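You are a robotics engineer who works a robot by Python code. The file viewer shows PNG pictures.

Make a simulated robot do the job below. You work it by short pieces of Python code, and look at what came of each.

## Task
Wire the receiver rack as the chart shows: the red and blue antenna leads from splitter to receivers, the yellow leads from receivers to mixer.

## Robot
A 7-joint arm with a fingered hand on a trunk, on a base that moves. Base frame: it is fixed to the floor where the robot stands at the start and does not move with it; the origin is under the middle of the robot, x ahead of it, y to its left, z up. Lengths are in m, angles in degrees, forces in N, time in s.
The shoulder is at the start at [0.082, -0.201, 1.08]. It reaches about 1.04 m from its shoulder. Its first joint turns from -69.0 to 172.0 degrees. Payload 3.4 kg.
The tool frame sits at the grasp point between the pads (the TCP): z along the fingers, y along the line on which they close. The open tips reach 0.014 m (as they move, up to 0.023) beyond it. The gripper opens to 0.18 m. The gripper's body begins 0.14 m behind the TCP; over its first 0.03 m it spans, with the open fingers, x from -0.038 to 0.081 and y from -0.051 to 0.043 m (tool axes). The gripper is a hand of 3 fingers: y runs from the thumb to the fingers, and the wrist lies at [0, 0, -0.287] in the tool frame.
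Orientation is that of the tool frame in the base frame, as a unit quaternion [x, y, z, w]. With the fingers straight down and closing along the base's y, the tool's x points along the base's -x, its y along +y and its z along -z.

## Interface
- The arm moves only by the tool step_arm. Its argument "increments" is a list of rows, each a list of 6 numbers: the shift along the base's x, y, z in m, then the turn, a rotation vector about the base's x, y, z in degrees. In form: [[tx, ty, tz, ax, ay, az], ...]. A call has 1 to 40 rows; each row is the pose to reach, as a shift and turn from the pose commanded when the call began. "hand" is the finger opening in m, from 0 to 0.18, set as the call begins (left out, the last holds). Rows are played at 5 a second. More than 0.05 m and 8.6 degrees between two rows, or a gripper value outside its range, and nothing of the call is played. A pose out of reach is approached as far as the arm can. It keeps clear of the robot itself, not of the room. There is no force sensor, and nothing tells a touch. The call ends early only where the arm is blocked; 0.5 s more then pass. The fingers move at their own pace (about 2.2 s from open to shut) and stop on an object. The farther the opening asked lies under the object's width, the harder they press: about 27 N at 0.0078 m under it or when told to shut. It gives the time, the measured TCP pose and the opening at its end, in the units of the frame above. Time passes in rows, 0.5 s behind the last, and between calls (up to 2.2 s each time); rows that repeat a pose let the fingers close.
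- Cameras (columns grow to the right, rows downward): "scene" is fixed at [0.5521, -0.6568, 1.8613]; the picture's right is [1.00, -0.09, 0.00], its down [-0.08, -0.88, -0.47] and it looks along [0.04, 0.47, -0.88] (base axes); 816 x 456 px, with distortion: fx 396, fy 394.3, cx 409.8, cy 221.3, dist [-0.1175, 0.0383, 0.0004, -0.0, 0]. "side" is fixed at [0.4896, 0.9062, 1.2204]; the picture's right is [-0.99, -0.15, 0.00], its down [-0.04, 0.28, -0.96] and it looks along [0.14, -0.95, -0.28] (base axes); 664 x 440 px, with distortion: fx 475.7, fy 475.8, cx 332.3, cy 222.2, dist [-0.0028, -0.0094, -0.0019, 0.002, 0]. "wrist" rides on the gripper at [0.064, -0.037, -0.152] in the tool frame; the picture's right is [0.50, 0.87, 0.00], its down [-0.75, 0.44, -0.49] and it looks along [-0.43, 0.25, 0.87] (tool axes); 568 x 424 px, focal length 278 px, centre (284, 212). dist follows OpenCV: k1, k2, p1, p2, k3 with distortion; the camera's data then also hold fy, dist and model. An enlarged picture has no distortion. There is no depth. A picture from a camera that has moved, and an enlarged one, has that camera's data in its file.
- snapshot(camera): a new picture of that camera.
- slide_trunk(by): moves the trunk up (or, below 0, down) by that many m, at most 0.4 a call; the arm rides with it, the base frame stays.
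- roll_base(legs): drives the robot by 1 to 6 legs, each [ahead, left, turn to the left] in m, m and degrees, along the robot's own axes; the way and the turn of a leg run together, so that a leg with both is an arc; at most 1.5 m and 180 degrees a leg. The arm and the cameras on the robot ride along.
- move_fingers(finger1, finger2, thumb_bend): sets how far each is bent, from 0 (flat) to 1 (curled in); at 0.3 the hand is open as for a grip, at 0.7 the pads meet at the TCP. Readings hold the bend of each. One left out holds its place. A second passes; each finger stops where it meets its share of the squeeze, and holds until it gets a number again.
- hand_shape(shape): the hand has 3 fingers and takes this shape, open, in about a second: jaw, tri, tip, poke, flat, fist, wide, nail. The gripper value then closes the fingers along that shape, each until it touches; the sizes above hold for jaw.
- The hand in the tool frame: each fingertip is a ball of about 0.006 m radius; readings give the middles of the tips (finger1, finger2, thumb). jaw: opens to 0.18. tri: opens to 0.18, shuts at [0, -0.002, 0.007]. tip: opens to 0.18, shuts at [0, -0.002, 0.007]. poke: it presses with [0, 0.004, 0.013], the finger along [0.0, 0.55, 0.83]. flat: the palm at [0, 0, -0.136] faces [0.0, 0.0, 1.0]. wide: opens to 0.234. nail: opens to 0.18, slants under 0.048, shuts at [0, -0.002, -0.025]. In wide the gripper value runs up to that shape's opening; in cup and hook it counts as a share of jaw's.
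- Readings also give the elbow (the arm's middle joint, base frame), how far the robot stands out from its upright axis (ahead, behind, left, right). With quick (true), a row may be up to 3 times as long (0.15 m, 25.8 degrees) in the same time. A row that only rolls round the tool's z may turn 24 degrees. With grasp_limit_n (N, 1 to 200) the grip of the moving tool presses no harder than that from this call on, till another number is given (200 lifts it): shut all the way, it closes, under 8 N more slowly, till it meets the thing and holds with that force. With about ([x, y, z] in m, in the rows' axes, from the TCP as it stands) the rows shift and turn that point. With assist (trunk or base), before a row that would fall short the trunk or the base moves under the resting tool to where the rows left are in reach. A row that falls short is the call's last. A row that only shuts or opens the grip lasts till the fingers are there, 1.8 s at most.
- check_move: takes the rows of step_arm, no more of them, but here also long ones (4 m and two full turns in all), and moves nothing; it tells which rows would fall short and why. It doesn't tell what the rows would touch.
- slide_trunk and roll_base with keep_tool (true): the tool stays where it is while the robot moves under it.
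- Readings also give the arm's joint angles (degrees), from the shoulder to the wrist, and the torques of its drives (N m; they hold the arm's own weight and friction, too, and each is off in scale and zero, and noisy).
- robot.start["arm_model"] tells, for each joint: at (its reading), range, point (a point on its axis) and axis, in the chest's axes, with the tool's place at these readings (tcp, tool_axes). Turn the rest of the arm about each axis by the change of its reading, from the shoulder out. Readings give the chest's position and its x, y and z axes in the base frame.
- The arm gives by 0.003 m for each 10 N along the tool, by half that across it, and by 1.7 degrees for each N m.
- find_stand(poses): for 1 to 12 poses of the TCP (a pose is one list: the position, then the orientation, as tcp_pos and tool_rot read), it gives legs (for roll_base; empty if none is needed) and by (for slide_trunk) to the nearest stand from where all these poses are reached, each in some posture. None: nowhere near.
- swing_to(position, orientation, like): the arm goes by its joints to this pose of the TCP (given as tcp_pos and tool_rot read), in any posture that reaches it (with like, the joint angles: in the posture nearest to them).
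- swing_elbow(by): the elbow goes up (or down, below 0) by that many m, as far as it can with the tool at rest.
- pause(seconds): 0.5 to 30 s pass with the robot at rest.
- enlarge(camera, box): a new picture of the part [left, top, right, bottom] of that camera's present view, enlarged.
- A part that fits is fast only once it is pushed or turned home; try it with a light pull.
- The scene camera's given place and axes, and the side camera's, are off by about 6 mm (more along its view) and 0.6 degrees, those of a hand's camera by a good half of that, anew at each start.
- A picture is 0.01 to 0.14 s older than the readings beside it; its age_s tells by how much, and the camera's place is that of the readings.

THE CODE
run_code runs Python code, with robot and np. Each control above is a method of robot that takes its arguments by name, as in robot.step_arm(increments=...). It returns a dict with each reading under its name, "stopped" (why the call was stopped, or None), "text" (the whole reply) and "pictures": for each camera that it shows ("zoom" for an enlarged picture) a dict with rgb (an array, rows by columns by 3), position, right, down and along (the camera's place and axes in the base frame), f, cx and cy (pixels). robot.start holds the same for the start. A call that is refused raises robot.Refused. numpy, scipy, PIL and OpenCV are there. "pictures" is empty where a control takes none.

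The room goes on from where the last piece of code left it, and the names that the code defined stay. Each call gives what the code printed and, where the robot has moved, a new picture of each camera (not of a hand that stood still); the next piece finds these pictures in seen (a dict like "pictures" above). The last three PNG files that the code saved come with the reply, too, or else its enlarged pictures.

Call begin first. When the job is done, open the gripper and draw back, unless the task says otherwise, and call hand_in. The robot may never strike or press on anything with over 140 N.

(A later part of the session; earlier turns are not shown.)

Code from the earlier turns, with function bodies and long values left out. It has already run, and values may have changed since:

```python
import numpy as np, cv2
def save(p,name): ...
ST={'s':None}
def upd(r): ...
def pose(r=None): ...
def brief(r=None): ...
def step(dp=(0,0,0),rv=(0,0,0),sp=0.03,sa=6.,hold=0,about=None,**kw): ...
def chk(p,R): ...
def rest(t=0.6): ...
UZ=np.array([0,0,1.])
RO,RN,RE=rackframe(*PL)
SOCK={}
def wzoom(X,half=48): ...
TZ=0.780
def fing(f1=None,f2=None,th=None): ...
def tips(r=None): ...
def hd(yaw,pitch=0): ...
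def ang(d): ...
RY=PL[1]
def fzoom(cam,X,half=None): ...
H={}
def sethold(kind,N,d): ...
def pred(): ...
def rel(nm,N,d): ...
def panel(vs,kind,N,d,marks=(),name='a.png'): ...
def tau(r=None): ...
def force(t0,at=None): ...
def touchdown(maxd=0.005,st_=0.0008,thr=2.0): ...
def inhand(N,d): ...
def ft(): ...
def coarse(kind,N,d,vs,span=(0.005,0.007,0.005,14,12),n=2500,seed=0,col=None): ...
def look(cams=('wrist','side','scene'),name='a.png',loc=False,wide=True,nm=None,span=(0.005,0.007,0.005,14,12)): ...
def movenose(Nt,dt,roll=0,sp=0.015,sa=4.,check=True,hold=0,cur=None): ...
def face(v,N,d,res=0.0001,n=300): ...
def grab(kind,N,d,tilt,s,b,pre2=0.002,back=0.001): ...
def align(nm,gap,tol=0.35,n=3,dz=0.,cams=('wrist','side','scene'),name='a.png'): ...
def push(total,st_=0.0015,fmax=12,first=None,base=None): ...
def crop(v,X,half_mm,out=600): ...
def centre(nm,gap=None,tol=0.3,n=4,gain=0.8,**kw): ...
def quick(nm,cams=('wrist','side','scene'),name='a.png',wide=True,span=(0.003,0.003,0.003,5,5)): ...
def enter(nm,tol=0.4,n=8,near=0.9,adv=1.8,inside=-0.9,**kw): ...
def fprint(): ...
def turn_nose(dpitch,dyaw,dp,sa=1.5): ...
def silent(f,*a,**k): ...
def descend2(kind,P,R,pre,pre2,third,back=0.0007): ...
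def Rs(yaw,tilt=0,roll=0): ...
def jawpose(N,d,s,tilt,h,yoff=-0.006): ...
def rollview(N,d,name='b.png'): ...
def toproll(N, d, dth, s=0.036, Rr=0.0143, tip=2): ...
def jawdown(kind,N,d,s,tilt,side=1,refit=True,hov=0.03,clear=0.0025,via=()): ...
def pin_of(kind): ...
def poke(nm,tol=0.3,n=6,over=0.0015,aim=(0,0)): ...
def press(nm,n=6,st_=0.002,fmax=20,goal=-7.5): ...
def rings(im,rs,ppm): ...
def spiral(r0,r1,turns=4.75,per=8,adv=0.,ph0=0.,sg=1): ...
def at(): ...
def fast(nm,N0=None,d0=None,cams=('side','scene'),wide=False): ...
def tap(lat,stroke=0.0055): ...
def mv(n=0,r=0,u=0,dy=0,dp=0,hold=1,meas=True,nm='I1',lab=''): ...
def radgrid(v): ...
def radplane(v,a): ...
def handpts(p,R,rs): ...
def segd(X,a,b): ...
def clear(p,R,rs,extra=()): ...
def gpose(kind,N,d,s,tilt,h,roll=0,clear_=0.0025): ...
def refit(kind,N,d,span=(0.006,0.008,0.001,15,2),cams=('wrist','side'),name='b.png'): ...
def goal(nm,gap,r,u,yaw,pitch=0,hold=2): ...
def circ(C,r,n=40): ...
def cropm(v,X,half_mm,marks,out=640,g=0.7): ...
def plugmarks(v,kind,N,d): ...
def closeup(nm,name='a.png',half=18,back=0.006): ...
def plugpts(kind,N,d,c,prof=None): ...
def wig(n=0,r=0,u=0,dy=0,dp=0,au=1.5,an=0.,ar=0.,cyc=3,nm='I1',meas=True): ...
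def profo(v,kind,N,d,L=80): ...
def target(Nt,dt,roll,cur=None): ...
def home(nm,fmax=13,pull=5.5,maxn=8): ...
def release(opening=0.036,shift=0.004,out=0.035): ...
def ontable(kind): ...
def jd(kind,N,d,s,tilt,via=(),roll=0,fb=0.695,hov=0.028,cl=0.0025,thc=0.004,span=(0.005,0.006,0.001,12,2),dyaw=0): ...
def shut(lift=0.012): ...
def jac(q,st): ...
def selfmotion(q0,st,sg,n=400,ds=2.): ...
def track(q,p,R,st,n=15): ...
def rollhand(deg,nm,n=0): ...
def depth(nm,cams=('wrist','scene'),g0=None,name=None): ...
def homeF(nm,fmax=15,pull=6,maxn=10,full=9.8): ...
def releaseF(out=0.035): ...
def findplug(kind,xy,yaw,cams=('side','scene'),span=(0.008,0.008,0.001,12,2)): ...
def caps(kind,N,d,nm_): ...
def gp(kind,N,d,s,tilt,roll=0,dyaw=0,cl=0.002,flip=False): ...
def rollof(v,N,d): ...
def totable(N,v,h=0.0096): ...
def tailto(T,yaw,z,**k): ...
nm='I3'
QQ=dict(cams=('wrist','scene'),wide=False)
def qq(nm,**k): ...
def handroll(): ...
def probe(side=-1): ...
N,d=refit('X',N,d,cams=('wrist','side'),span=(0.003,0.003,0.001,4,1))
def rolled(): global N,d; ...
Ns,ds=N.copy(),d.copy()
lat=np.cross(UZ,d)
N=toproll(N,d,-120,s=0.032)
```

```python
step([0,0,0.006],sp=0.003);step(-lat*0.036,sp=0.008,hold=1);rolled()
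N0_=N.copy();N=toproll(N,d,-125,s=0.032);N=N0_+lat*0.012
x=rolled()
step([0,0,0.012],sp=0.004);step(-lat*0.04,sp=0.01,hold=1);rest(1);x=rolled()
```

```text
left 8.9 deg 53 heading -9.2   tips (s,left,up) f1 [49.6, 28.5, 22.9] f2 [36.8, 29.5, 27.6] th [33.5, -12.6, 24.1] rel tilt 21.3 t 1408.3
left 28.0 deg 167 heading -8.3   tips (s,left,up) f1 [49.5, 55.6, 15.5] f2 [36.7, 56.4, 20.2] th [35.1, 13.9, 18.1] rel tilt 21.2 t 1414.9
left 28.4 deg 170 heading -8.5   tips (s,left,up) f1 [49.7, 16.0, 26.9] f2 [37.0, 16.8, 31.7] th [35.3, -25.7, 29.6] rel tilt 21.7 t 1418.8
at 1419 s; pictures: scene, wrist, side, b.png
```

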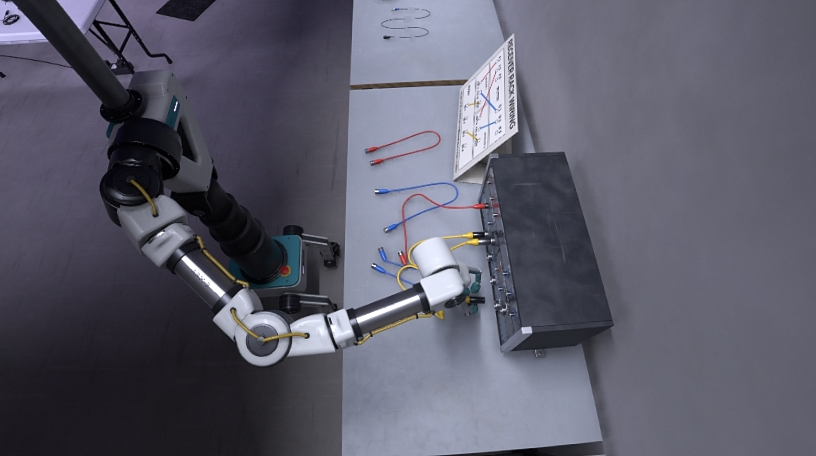

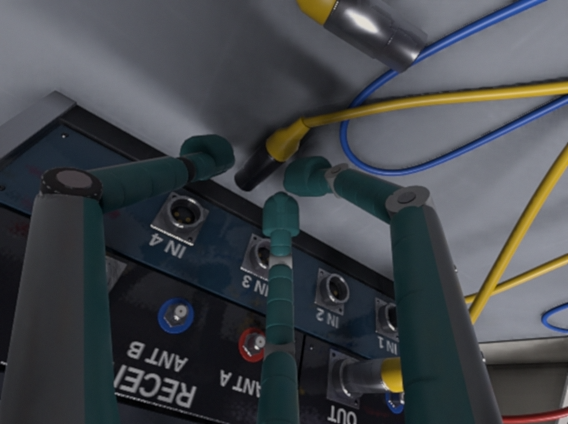

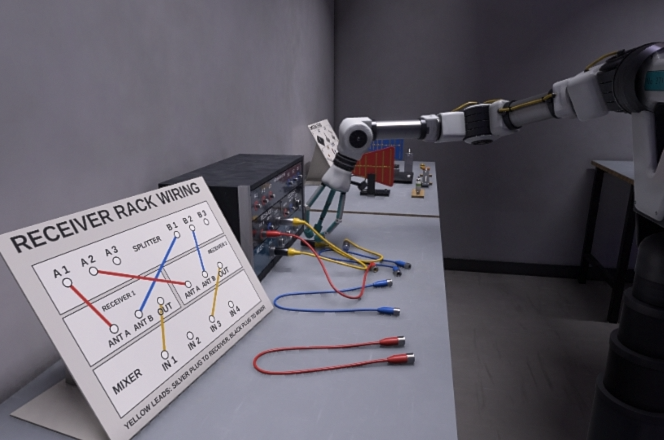

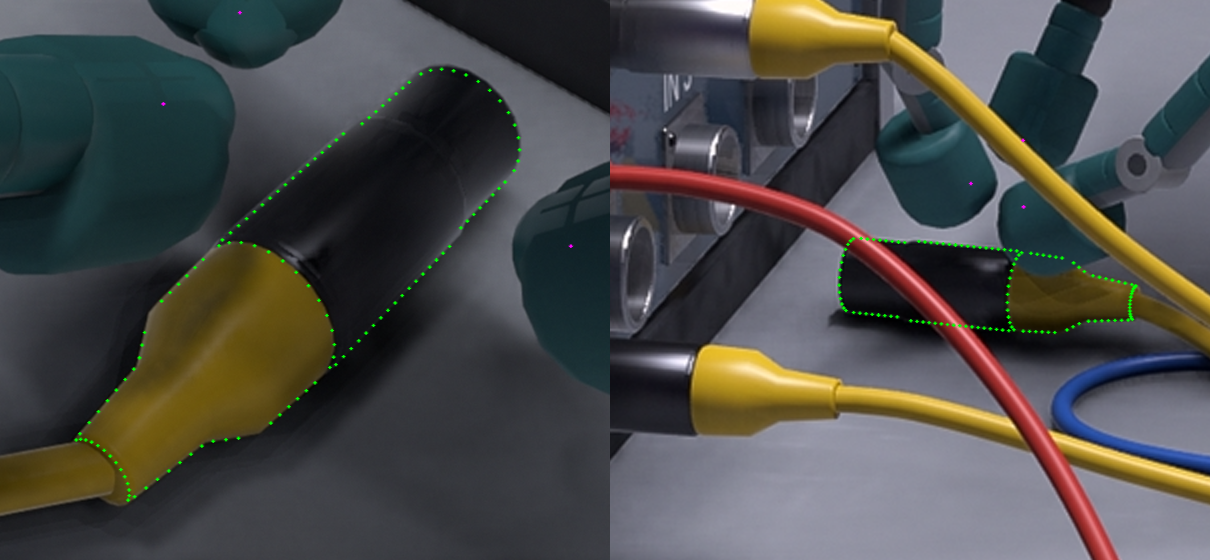

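```python
r=jd('X',N,d,0.040,23,roll=-5,fb=0.685,hov=0.025)
N,d=r
if abs((tips()[2]-N)@np.cross(UZ,d))>0.0145 and (tips()[:,2]-TZ).min()<0.012:
    N,d=shut()
    tailto((0.685,-0.36),-5,0.83,sp=0.01)
    tailto((0.675,-0.378),78,0.848,sp=0.01,sa=5,hold=1);rest();brief()
    N,d=look(cams=('wrist','side'),wide=True,span=(0.003,0.003,0.003,5,5))
    H['blk']=True;v=fzoom('side',N);print('roll',rollof(v,N,d),'hand',handroll());rollview(N,d,'b.png')
```

```text
t 1421.9 tcp [0.7303, -0.3338, 0.823] q [68.3, 45.6, -66.9, 71.7, -124.6, 72.6, 122.7] bend [0.68, 0.68, 0.57] stopped None
fit N [ 0.7696 -0.3525  0.7922] yaw,pitch [-8.1 -0.1] sd [0.32 0.07 0.25 0.08 0.21] n [80] inl 82
down 7.2 F [ 1.8 -0.3  2.2] tips h [ 7.5 13.4 12.8]
fit N [ 0.7699 -0.3516  0.7904] yaw,pitch [-7.7  0.3] sd [0.35 0.06 0.25 0.07 0.22] n [80] inl 80
  tips (s,left,up) f1 [51.0, 21.0, -2.3] f2 [32.8, 19.6, 5.4] th [40.6, -21.4, 4.8] rel tilt 23.1 t 1430.4
  t 1433.0 [0.7, 0.71, 0.61] [[3.9, 3.1, 7.1], [-1.2, 3.3, 6.8], [0.0, -21.6, 6.3]] pair 25.0 h [ 8.4 10.7 12.9]
fit N [ 0.772  -0.3506  0.8005] yaw,pitch [-8.9 -0.3] sd [0.64 0.06 0.39 0.07 0.31] n [47] inl 51
  tips (s,left,up) f1 [45.1, 13.9, -1.3] f2 [40.6, 14.4, 1.0] th [41.5, -10.5, 3.2] rel tilt 23.6 t 1435.2
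  t 1435.2 [0.7, 0.71, 0.61] [[3.9, 3.1, 7.1], [-1.2, 3.3, 6.8], [0.0, -21.6, 6.3]] pair 25.0 h [19.4 21.7 23.8]
t 1441.7 tcp [0.6705, -0.3491, 0.8561] q [65.5, 52.9, -61.5, 57.5, -84.0, 77.4, 7.8] bend [0.7, 0.71, 0.61] stopped None
fit N [ 0.6904 -0.3077  0.849 ] yaw,pitch [77.8  1.4] sd [0.1  0.14 0.08 0.1  0.14] n [35, 13] inl 52
  tips (s,left,up) f1 [45.4, 13.2, -0.0] f2 [40.8, 13.7, 2.2] th [41.5, -11.2, 4.3] rel tilt 22.8 t 1441.7
roll -74 hand -4.8
at 1442 s; pictures: scene, wrist, side, a.png, b.png
```

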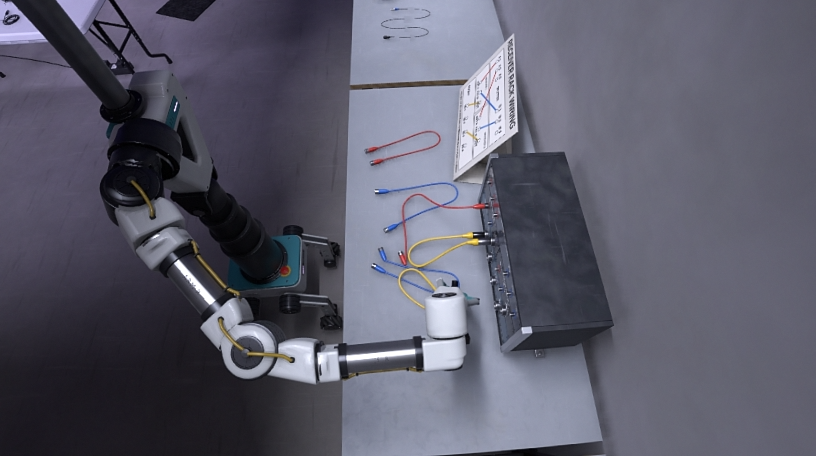

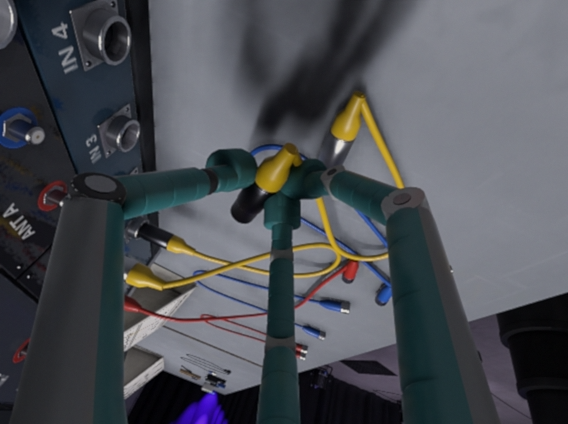

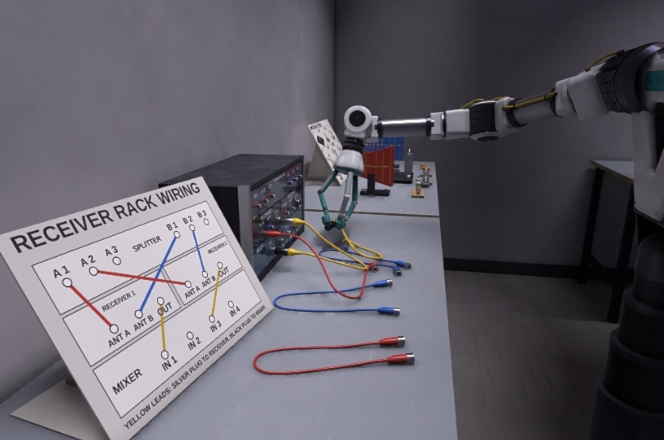

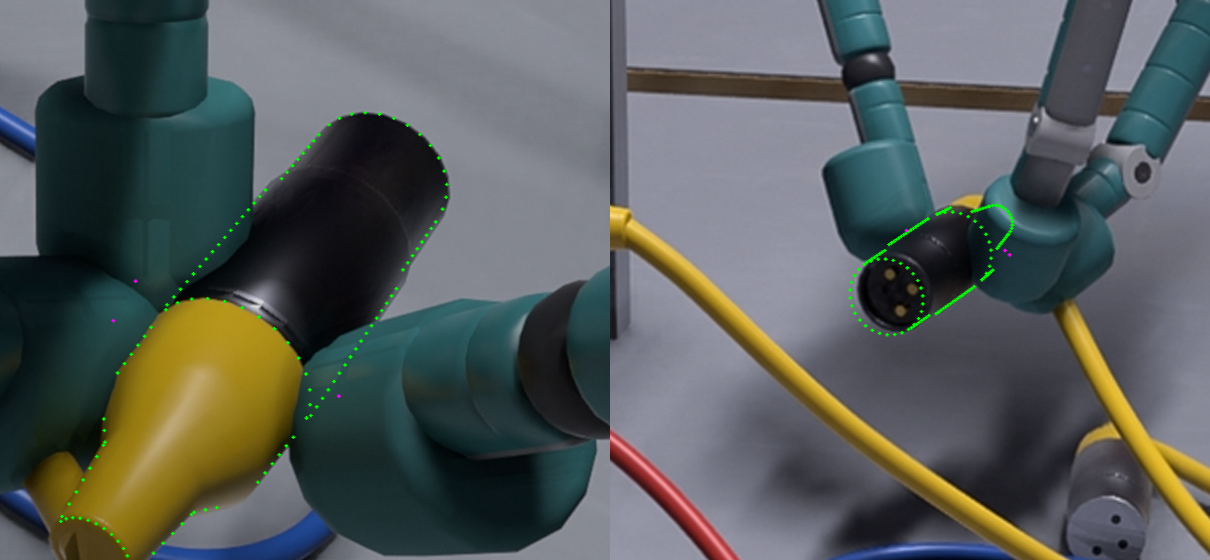

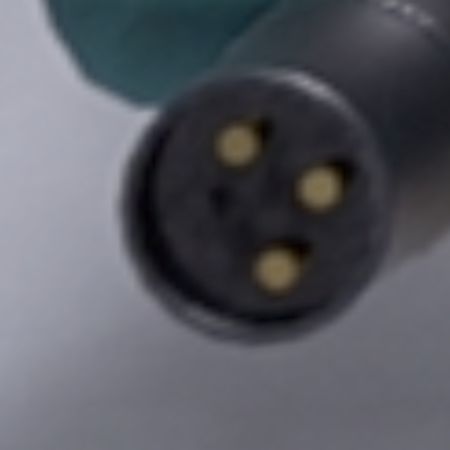

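```python
tailto((0.68,-0.37),-8,0.83,sp=0.01,sa=5)
movenose(np.array([0.769,-0.36,0.812]),hd(-8),roll=43,sp=0.006,sa=4,hold=1);rest()
N,d=look(cams=('wrist','scene'),wide=False,name=None);print(handroll())
step([0,0,TZ+0.0165-N[2]],sp=0.003,hold=1);touchdown(0.0065);step([0,0,0.0008],hold=1)
N,d=pred();print('plug h',N[2]-TZ);N[2]=TZ+0.0096;Ns,ds=N.copy(),d.copy();lat=np.cross(UZ,d)
fing(0.68,0.68,0.595);ft();rest();rolled()
step(-pose()[1][:,2]*0.012+[0,0,0.004],sp=0.003);step([0,0,0.015],sp=0.005);rest(1);rolled()
```

```text
fit N [ 0.77   -0.3607  0.8115] yaw,pitch [-9.1  0.6] sd [0.13 0.06 0.1  0.19 0.16] n [28, 22] inl 48
  tips (s,left,up) f1 [46.1, 8.4, 9.6] f2 [41.5, 7.4, 11.5] th [42.0, -12.3, -3.9] rel tilt 21.7 t 1450.1
38.0
down 7.2 F [-0.6 -0.3  1.4] tips h [18.8 20.8  6. ]
plug h 0.009753138661230842
  t 1458.5 [0.68, 0.68, 0.61] [[9.8, 6.6, 6.6], [-9.3, 5.2, 6.7], [0.3, -24.2, 5.9]] pair 32.2 h [23.6 28.7  8.2]
left 1.4 deg 8 heading -4.0   tips (s,left,up) f1 [48.9, 10.4, 14.1] f2 [31.6, 3.9, 19.1] th [41.9, -18.8, -2.0] rel tilt 25.1 t 1459.1
left 1.9 deg 11 heading -2.9   tips (s,left,up) f1 [51.5, 2.7, 37.7] f2 [35.1, -3.1, 43.7] th [45.2, -21.7, 24.6] rel tilt 25.7 t 1463.5
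at 1463 s; pictures: scene, wrist, side, b.png
```

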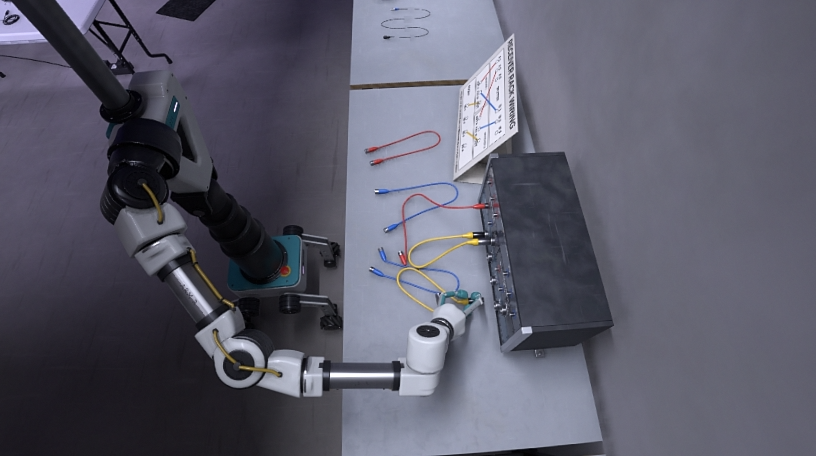

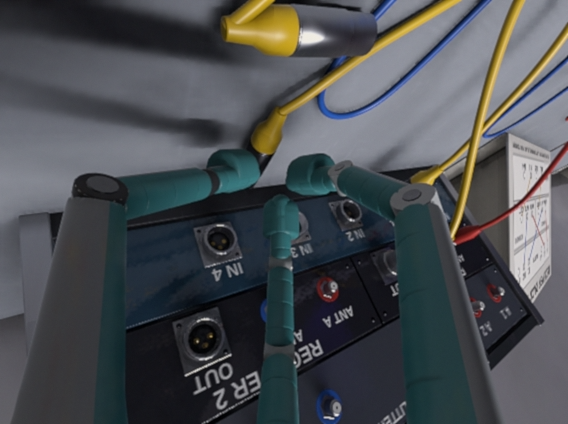

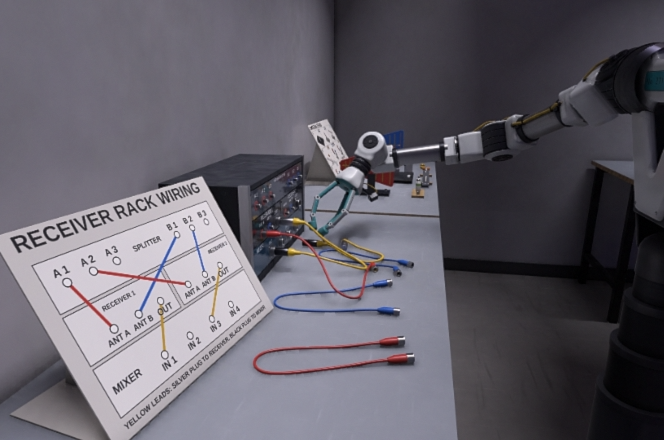

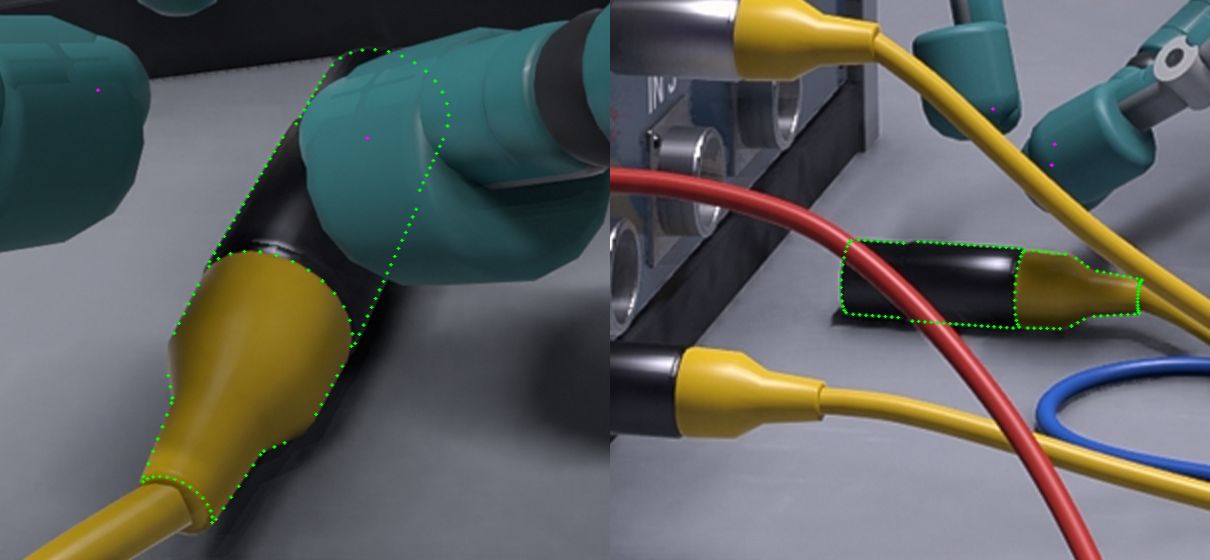

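```python
step([0,0,0.01])
r=jd('X',N,d,0.040,23,roll=-3,fb=0.685,hov=0.028)
N,d=r
if abs((tips()[2]-N)@np.cross(UZ,d))>0.0145 and (tips()[:,2]-TZ).min()<0.012:
    N,d=shut()
    tailto((0.685,-0.36),-5,0.83,sp=0.01)
    tailto((0.675,-0.378),78,0.848,sp=0.01,sa=5,hold=1);rest();brief()
    N,d=look(cams=('wrist','side'),wide=True,span=(0.003,0.003,0.003,5,5))
    H['blk']=True;v=fzoom('side',N);print('roll',rollof(v,N,d),'hand',handroll());rollview(N,d,'b.png')
```

```text
t 1468.5 tcp [0.7259, -0.3371, 0.8249] q [68.0, 48.6, -67.3, 72.4, -119.1, 68.7, 115.6] bend [0.68, 0.68, 0.57] stopped None
fit N [ 0.7664 -0.3531  0.7911] yaw,pitch [-3.1  0. ] sd [0.32 0.05 0.25 0.06 0.2 ] n [88] inl 84
down 5.6 F [2.5 0.2 2.6] tips h [ 7.  14.5 12.9]
fit N [ 0.7662 -0.353   0.7899] yaw,pitch [-3.2  0.5] sd [0.33 0.05 0.22 0.06 0.19] n [81] inl 84
  tips (s,left,up) f1 [50.9, 18.7, -1.6] f2 [33.1, 19.5, 6.4] th [41.7, -22.4, 4.9] rel tilt 22.6 t 1476.6
  t 1479.2 [0.71, 0.7, 0.61] [[3.0, 2.5, 6.9], [-4.4, 2.6, 8.3], [-0.1, -23.3, 6.4]] pair 26.0 h [ 8.3  9.8 11.3]
fit N [ 0.7666 -0.3537  0.8019] yaw,pitch [-4.6 -0.6] sd [0.46 0.07 0.28 0.07 0.23] n [51] inl 54
  tips (s,left,up) f1 [42.8, 14.7, -2.6] f2 [35.4, 15.1, -0.9] th [39.4, -10.9, 0.5] rel tilt 23.6 t 1481.3
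  t 1481.3 [0.71, 0.7, 0.61] [[3.0, 2.5, 6.9], [-4.4, 2.6, 8.3], [-0.1, -23.3, 6.4]] pair 26.0 h [19.8 21.3 22.8]
t 1488.0 tcp [0.6699, -0.3473, 0.8528] q [67.0, 51.6, -62.9, 55.5, -83.9, 79.4, 7.5] bend [0.71, 0.7, 0.61] stopped None
fit N [ 0.6906 -0.3057  0.8468] yaw,pitch [77.7  0.8] sd [0.07 0.11 0.07 0.1  0.13] n [34, 22] inl 54
  tips (s,left,up) f1 [45.1, 13.4, -1.0] f2 [37.7, 13.9, 0.6] th [41.5, -12.1, 2.1] rel tilt 22.8 t 1488.0
roll -72 hand -3.1
at 1488 s; pictures: scene, wrist, side, a.png, b.png
```

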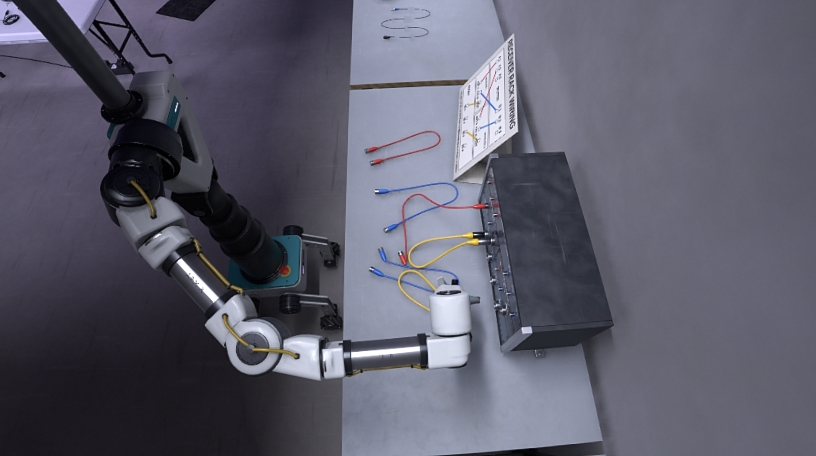

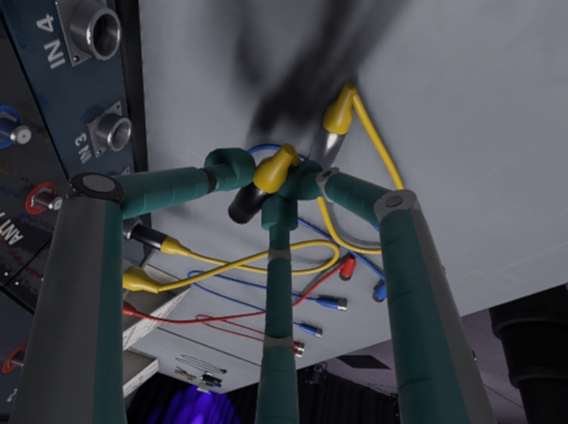

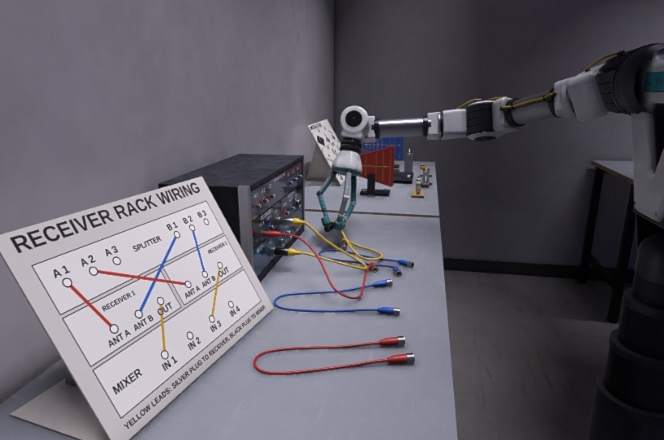

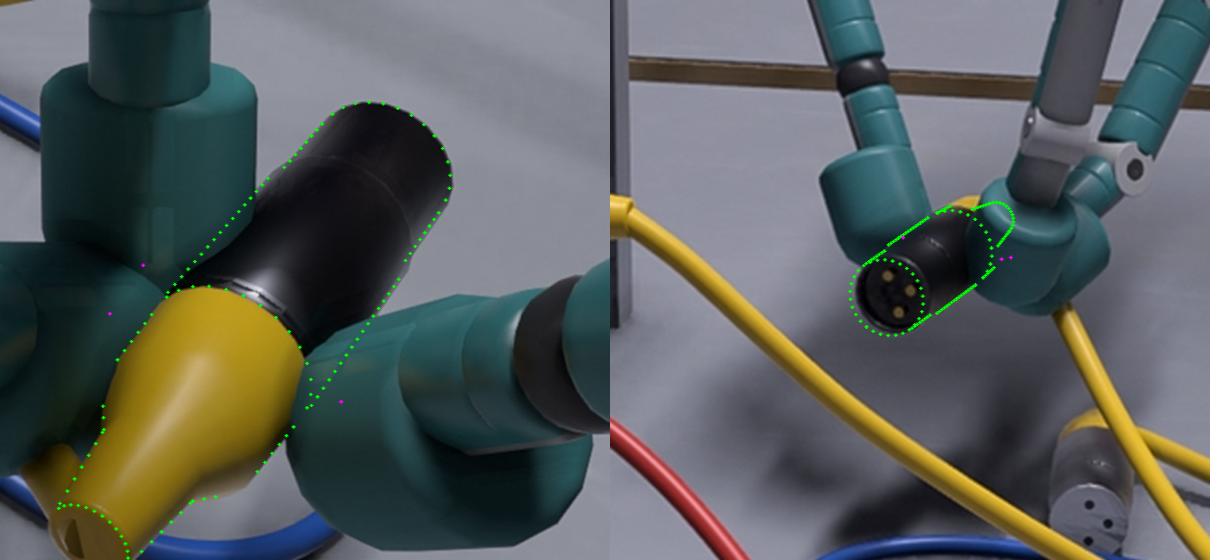

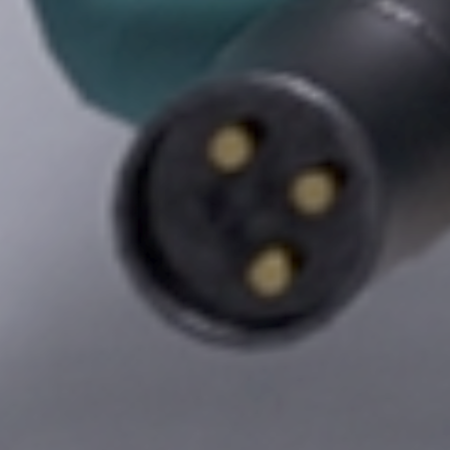

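```python
tailto((0.68,-0.36),-10,0.84,sp=0.01,sa=5)
movenose(SOCK[nm]-RN*0.03+UZ*0.012,hd(RY-12),roll=25,sp=0.008,sa=4,hold=1);brief()
print({k:ST['s'][k] for k in ST['s'] if 'chest' in k or 'elbow' in k})
r=upd(robot.slide_trunk(by=-0.13,keep_tool=True));brief();print({k:ST['s'][k] for k in ST['s'] if 'chest' in k or 'elbow' in k})
for ro in (69,72):
    p,R=target(SOCK[nm]+RN*0.0125,hd(RY),ro-handroll());P=handpts(p,R,(0.003,0.005,0.02));print(ro,clear(p,R,(0.003,0.005,0.02)),'table',round(((P[:,2]-P[:,3]).min()-TZ)*1e3,1),chk(p,R))
```

```text
t 1495.2 tcp [0.719, -0.291, 0.8491] q [60.2, 53.8, -59.4, 75.6, -102.2, 57.6, 121.7] bend [0.71, 0.7, 0.61] stopped None
{'elbow': [0.2544, -0.4934, 1.1091], 'chest position': [0.0173, -0.007, 1.2287], 'chest axes': [[0.9988, 0.0003, -0.0485], [0.0, 1.0, 0.0053], [0.0485, -0.0053, 0.9988]]}
t 1497.9 tcp [0.7177, -0.2914, 0.8504] q [75.8, 60.7, -54.9, 88.5, -99.8, 71.0, 129.3] bend [0.71, 0.7, 0.61] stopped None
{'elbow': [0.2739, -0.525, 1.022], 'chest position': [0.0586, -0.0067, 1.0988], 'chest axes': [[0.9825, 0.001, -0.1861], [0.0, 1.0, 0.0055], [0.1861, -0.0054, 0.9825]]}
69 {'R2B': 8.7, 'I3': 10.5, 'rack': 16.9, 'R2O': 18.8} table 14.5 every row is in reach
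fingertips at the last pose, as now bent (base frame): [[0.76, -0.305, 0.837], [0.766, -0.306, 0.837], [0.762, -0.315, 0.814]]
72 {'R2B': 10.3, 'I3': 10.5, 'R2O': 16.6, 'rack': 16.9} table 12.0 every row is in reach
fingertips at the last pose, as now bent (base frame): [[0.76, -0.305, 0.837], [0.766, -0.307, 0.838], [0.762, -0.315, 0.814]]
at 1498 s; pictures: scene, wrist, side
```

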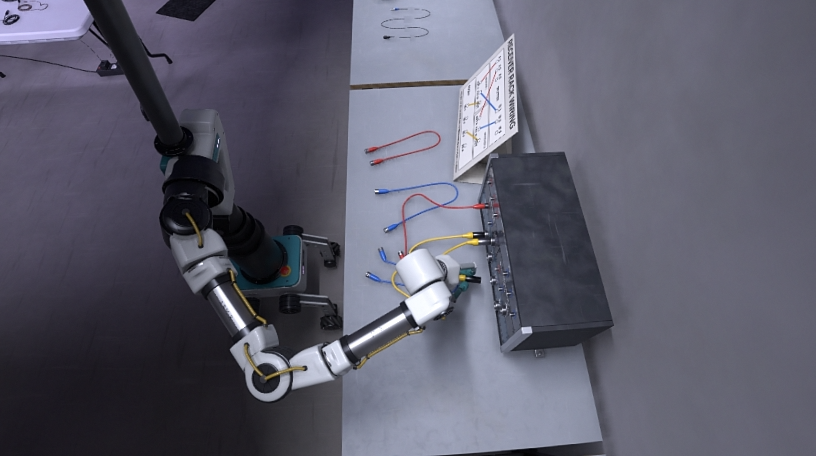

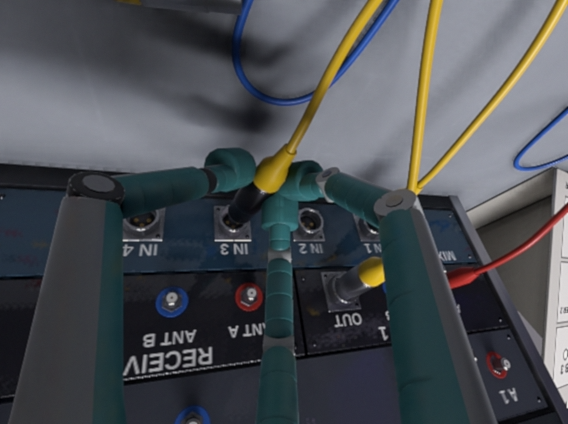

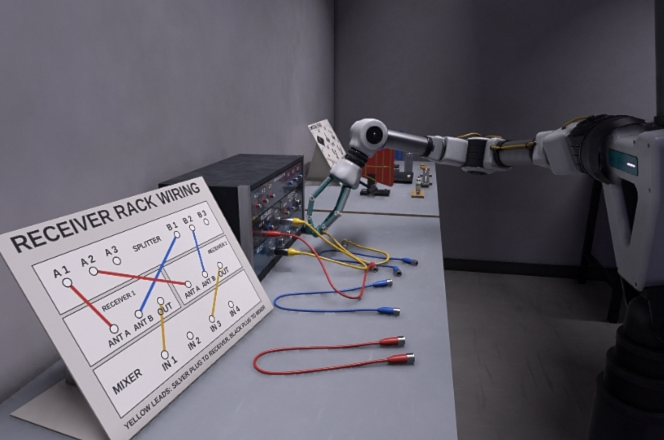

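```python
for ro in (45,58):
    movenose(SOCK[nm]-RN*0.022+UZ*0.010,hd(RY-12),roll=ro-handroll(),sp=0.006,sa=3,hold=1);brief();print(ST['s']['elbow'])
if ST['s']['elbow'][2]>0.90:
    movenose(SOCK[nm]-RN*0.016+UZ*0.004,hd(RY-12),roll=69-handroll(),sp=0.006,sa=3,hold=1);brief();print(ST['s']['elbow'])
QQ['cams']=('wrist','side','scene')
e=qq(nm,wide=True);print(handroll())
z=fzoom('side',pose()[0]-pose()[1][:,2]*0.25,120);save(z['rgb'],'b.png')
```

```text
t 1500.2 tcp [0.7262, -0.2966, 0.8475] q [59.0, 65.3, -46.0, 83.5, -74.6, 53.1, 113.3] bend [0.71, 0.7, 0.61] stopped None
[0.2254, -0.5426, 0.9928]
t 1502.1 tcp [0.7245, -0.2986, 0.8491] q [47.1, 64.5, -38.5, 81.1, -57.9, 47.8, 99.9] bend [0.71, 0.7, 0.61] stopped None
[0.2024, -0.5403, 0.9631]
t 1503.8 tcp [0.7313, -0.3012, 0.8435] q [39.2, 59.4, -31.7, 76.6, -46.1, 48.3, 89.1] bend [0.71, 0.7, 0.61] stopped None
[0.2005, -0.5243, 0.9259]
    {'right': -0.15, 'up': 4.64, 'gap': 16.82, 'yaw': -11.3, 'pitch': -0.7} [38, 40, 43] inl 112 | f1  [41.9, 5.5, 11.8] tilt 23.8
69.2
at 1504 s; pictures: scene, wrist, side, a.png, b.png
```

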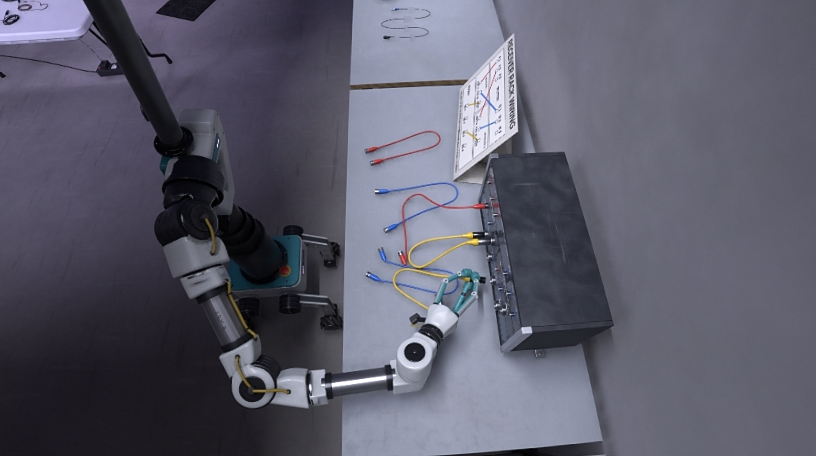

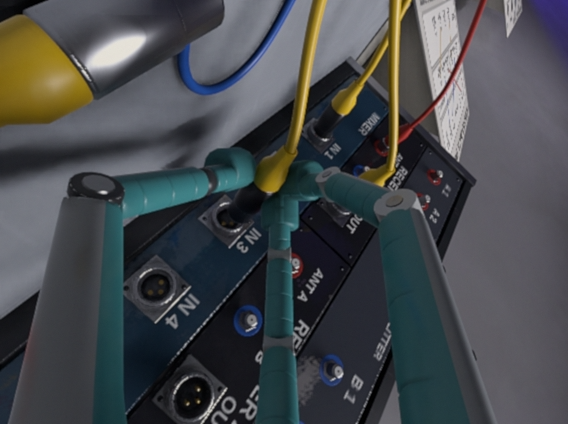

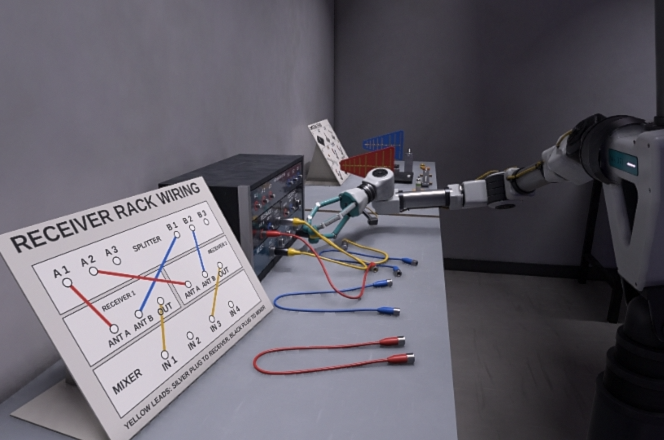

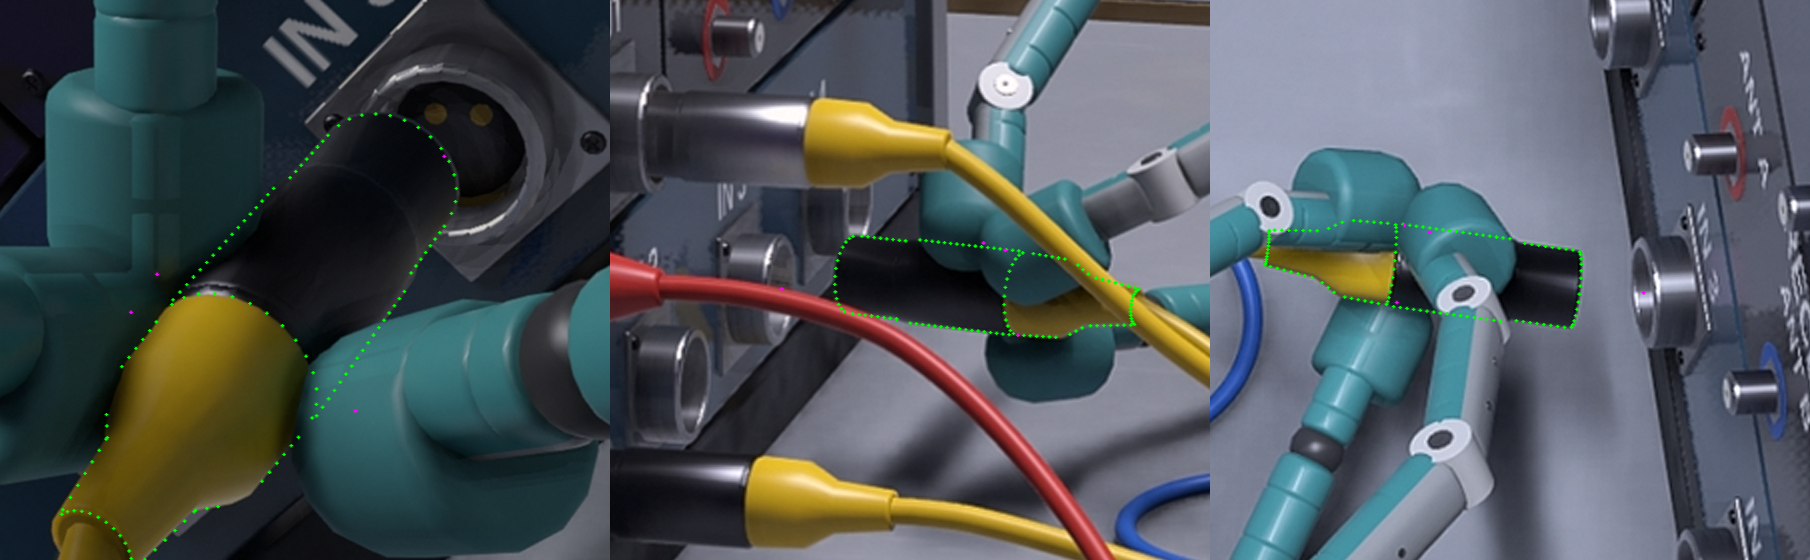

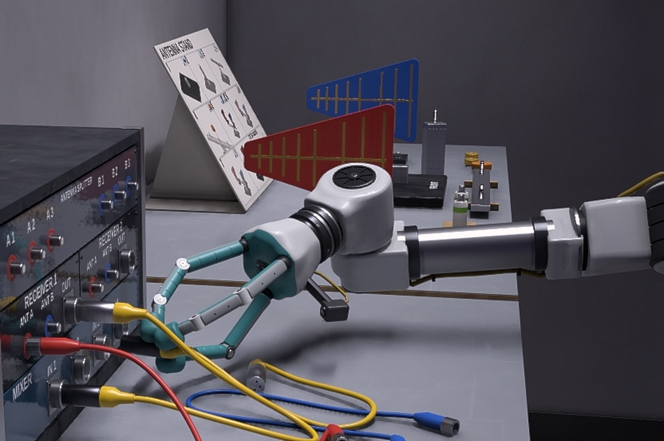

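```python
e=goal(nm,6,0.5,0,-8);e=goal(nm,3,0.5,0.1,-8);H['t0']=tau()
e=mv(n=e['gap']-1.2,r=0.5-e['right'],u=0.1-e['up'],nm=nm)
e=mv(n=e['gap']-0.3,r=0.2-e['right'],u=0.1-e['up'],nm=nm)
e=mv(n=1.2,r=-0.8,nm=nm)
closeup(nm,'b.png')
```

```text
goal (6, 0.5, 0, -8)    {'right': 0.16, 'up': -0.92, 'gap': 5.58, 'yaw': -8.0, 'pitch': -0.3} [37, 36, 40] inl 95 | f1  [42.3, 6.5, 12.7] tilt 23.9
goal (3, 0.5, 0.1, -8)    {'right': 0.75, 'up': 0.66, 'gap': 3.41, 'yaw': -7.5, 'pitch': -0.0} [46, 45, 39] inl 113 | f1  [42.4, 6.4, 11.8] tilt 23.9
 (np.float64(2.21), np.float64(-0.25), np.float64(-0.56), 0, 0) [-0.1 -0.2 -0.1]    {'right': 0.91, 'up': 1.8, 'gap': 2.57, 'yaw': -7.7, 'pitch': 0.1} [13, 14, 24] inl 40 | f1  [41.4, 6.8, 11.8] tilt 23.7
 (np.float64(2.27), np.float64(-0.71), np.float64(-1.7), 0, 0) [3.3 0.3 0.8]    {'right': 0.93, 'up': 1.28, 'gap': 1.07, 'yaw': -8.6, 'pitch': 0.4} [11, 14, 26] inl 43 | f1  [40.6, 8.5, 9.8] tilt 22.8
 (1.2, -0.8, 0, 0, 0) [4.4 0.3 0.8]    {'right': 0.48, 'up': -0.26, 'gap': 0.04, 'yaw': -9.5, 'pitch': 0.7} [37, 37, 31] inl 84 | f1  [43.3, 7.1, 11.3] tilt 21.7
at 1512 s; pictures: scene, wrist, side, a.png, b.png
```

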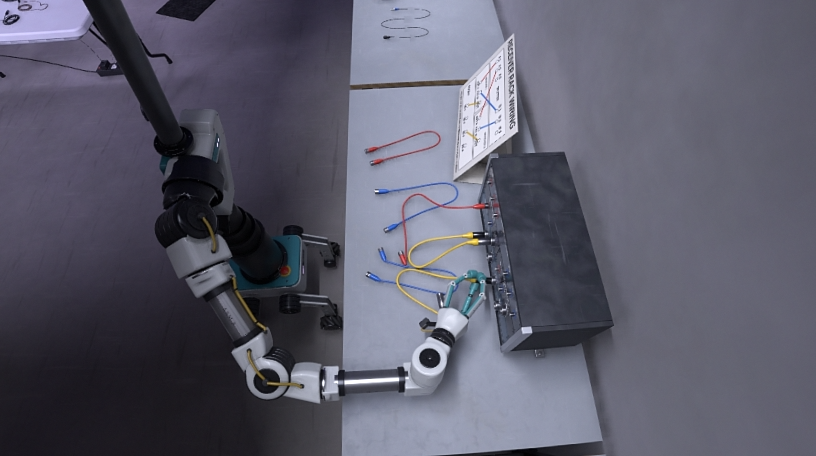

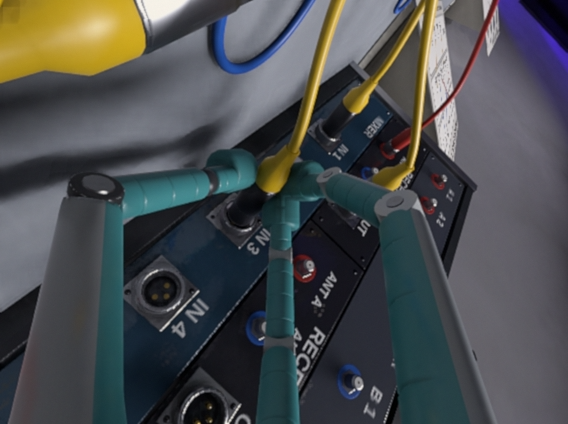

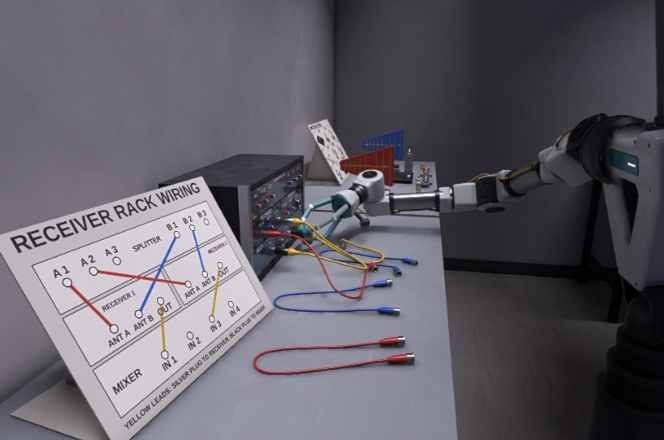

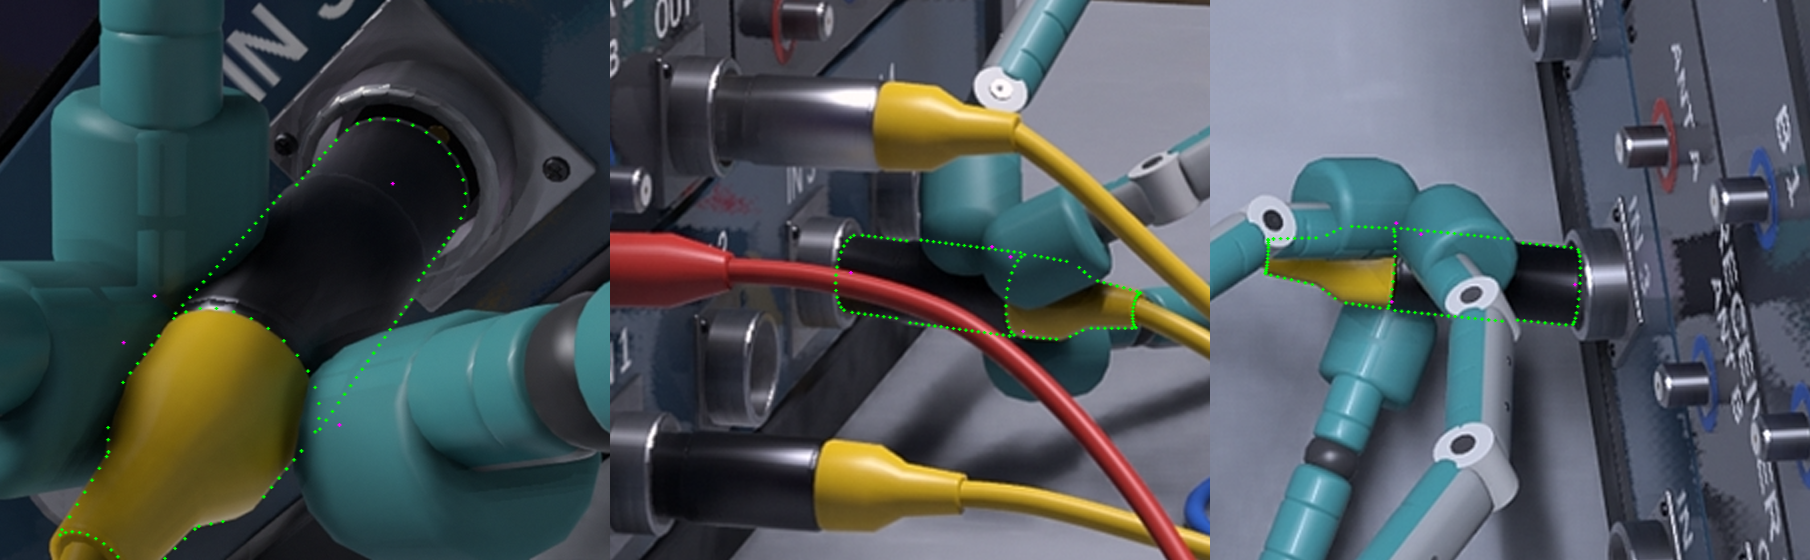

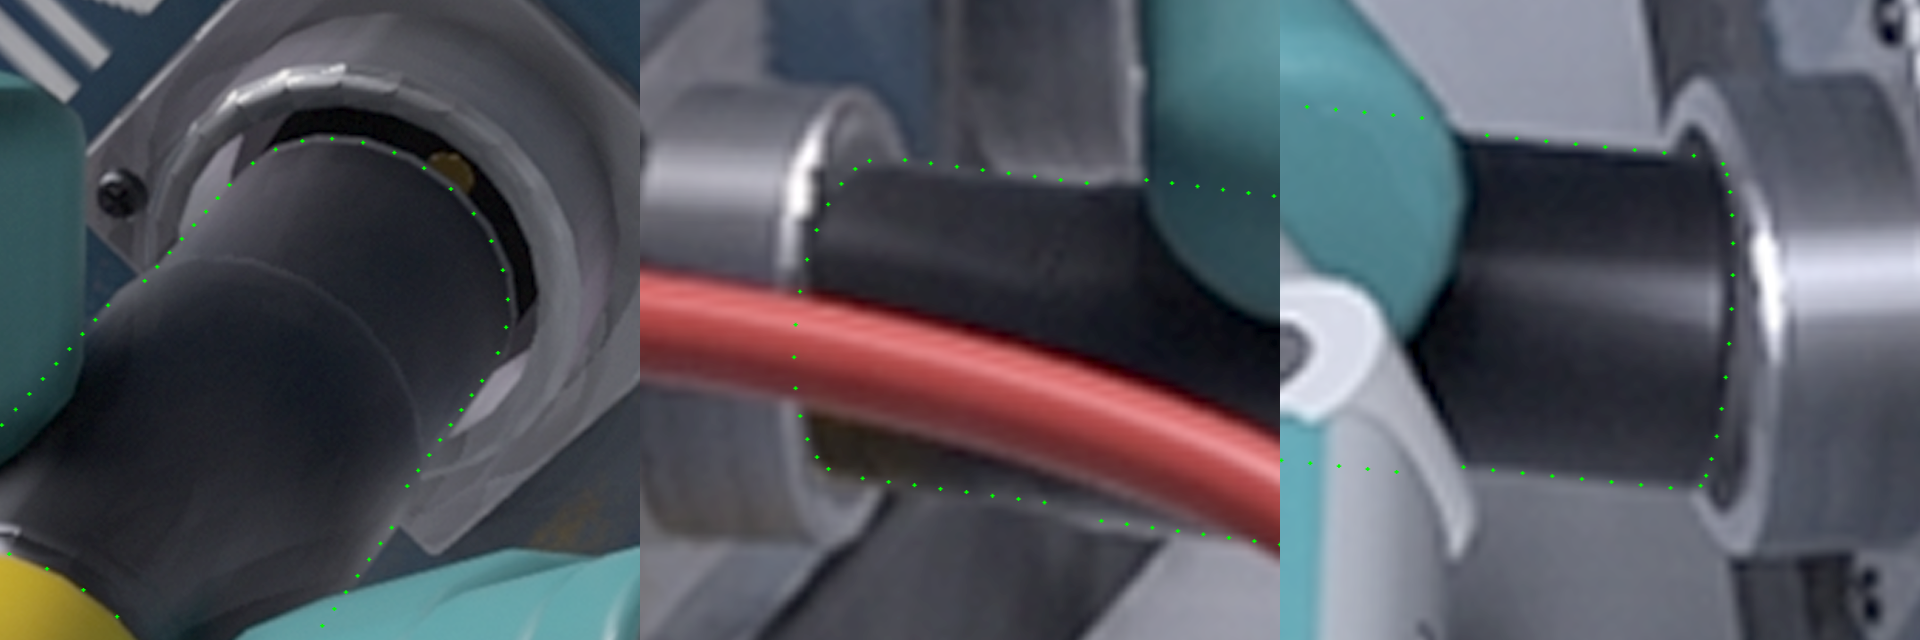

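```python
QQ['min']=70
def qq(nm,**k):
    kk=dict(QQ);kk.update(k);mn=kk.pop('min');h=(H['N'].copy(),H['d'].copy());best=None
    for tr in range(4):
        H['N'],H['d']=h[0].copy(),h[1].copy()
        if tr: kk.update(wide=True,span=(0.002,0.002,0.002,2.5,2.5))
        N,d=silent(look,loc=True,nm=nm,name='a.png',**kk) if tr else (silent(quick,nm,**kk),H['last'])[1]
        L=H['log'].split('\n');inl=[l for l in L if l.startswith('fit')][0].split(' n ')[-1];n=int(inl.split('inl')[-1]);tl=[l for l in L if 'tips' in l][0]
        if best is None or n>best[0]: best=(n,N,d,inl,tl,H['vs'])
        if n>=mn: break
    n,N,d,inl,tl,H['vs']=best;H['last']=(N,d);sethold(H['kind'],N,d);e=rel(nm,N,d)
    print('   ',{a:float(b) for a,b in e.items()},inl,'| f1',tl.split('f1')[1].split(']')[0]+'] tilt',tl.split('rel tilt')[1].split()[0])
    if n<mn*0.75: raise RuntimeError('poor fit')
    return e
e=mv(n=-3.0,u=0.8,r=0.5,nm=nm);H['t0']=tau()
e=mv(n=e['gap']-0.9,r=0.4-e['right'],u=0.15-e['up'],nm=nm)
e=mv(n=e['gap']-0.2,r=-e['right'],u=0.15-e['up'],nm=nm)
e=mv(n=1.0,r=-0.6,nm=nm)
```

```text
(-3.0, 0.5, 0.8, 0, 0) [-0.7 -0.7 -0.1]    {'right': 0.26, 'up': -0.66, 'gap': 0.44, 'yaw': -8.3, 'pitch': 0.2} [38, 35, 31] inl 91 | f1  [42.9, 6.9, 11.1] tilt 23.0
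 (np.float64(-0.46), np.float64(0.14), np.float64(0.81), 0, 0) [ 0.1 -0.3 -0.2]    {'right': -0.06, 'up': -0.61, 'gap': 1.2, 'yaw': -8.0, 'pitch': 0.0} [38, 40, 34] inl 95 | f1  [41.4, 7.7, 12.3] tilt 23.4
 (np.float64(1.0), np.float64(0.06), np.float64(0.76), 0, 0) [ 2.8  0.7 -0.3]    {'right': -0.01, 'up': 0.3, 'gap': 1.06, 'yaw': -7.7, 'pitch': -1.0} [41, 28, 29] inl 84 | f1  [43.5, 6.5, 11.5] tilt 24.0
 (1.0, -0.6, 0, 0, 0) [ 5.6  1.  -0.6]    {'right': 0.03, 'up': 0.34, 'gap': 1.08, 'yaw': -8.4, 'pitch': -0.8} [40, 37, 31] inl 88 | f1  [43.4, 6.5, 11.6] tilt 23.3
at 1517 s; pictures: scene, wrist, side, a.png
```

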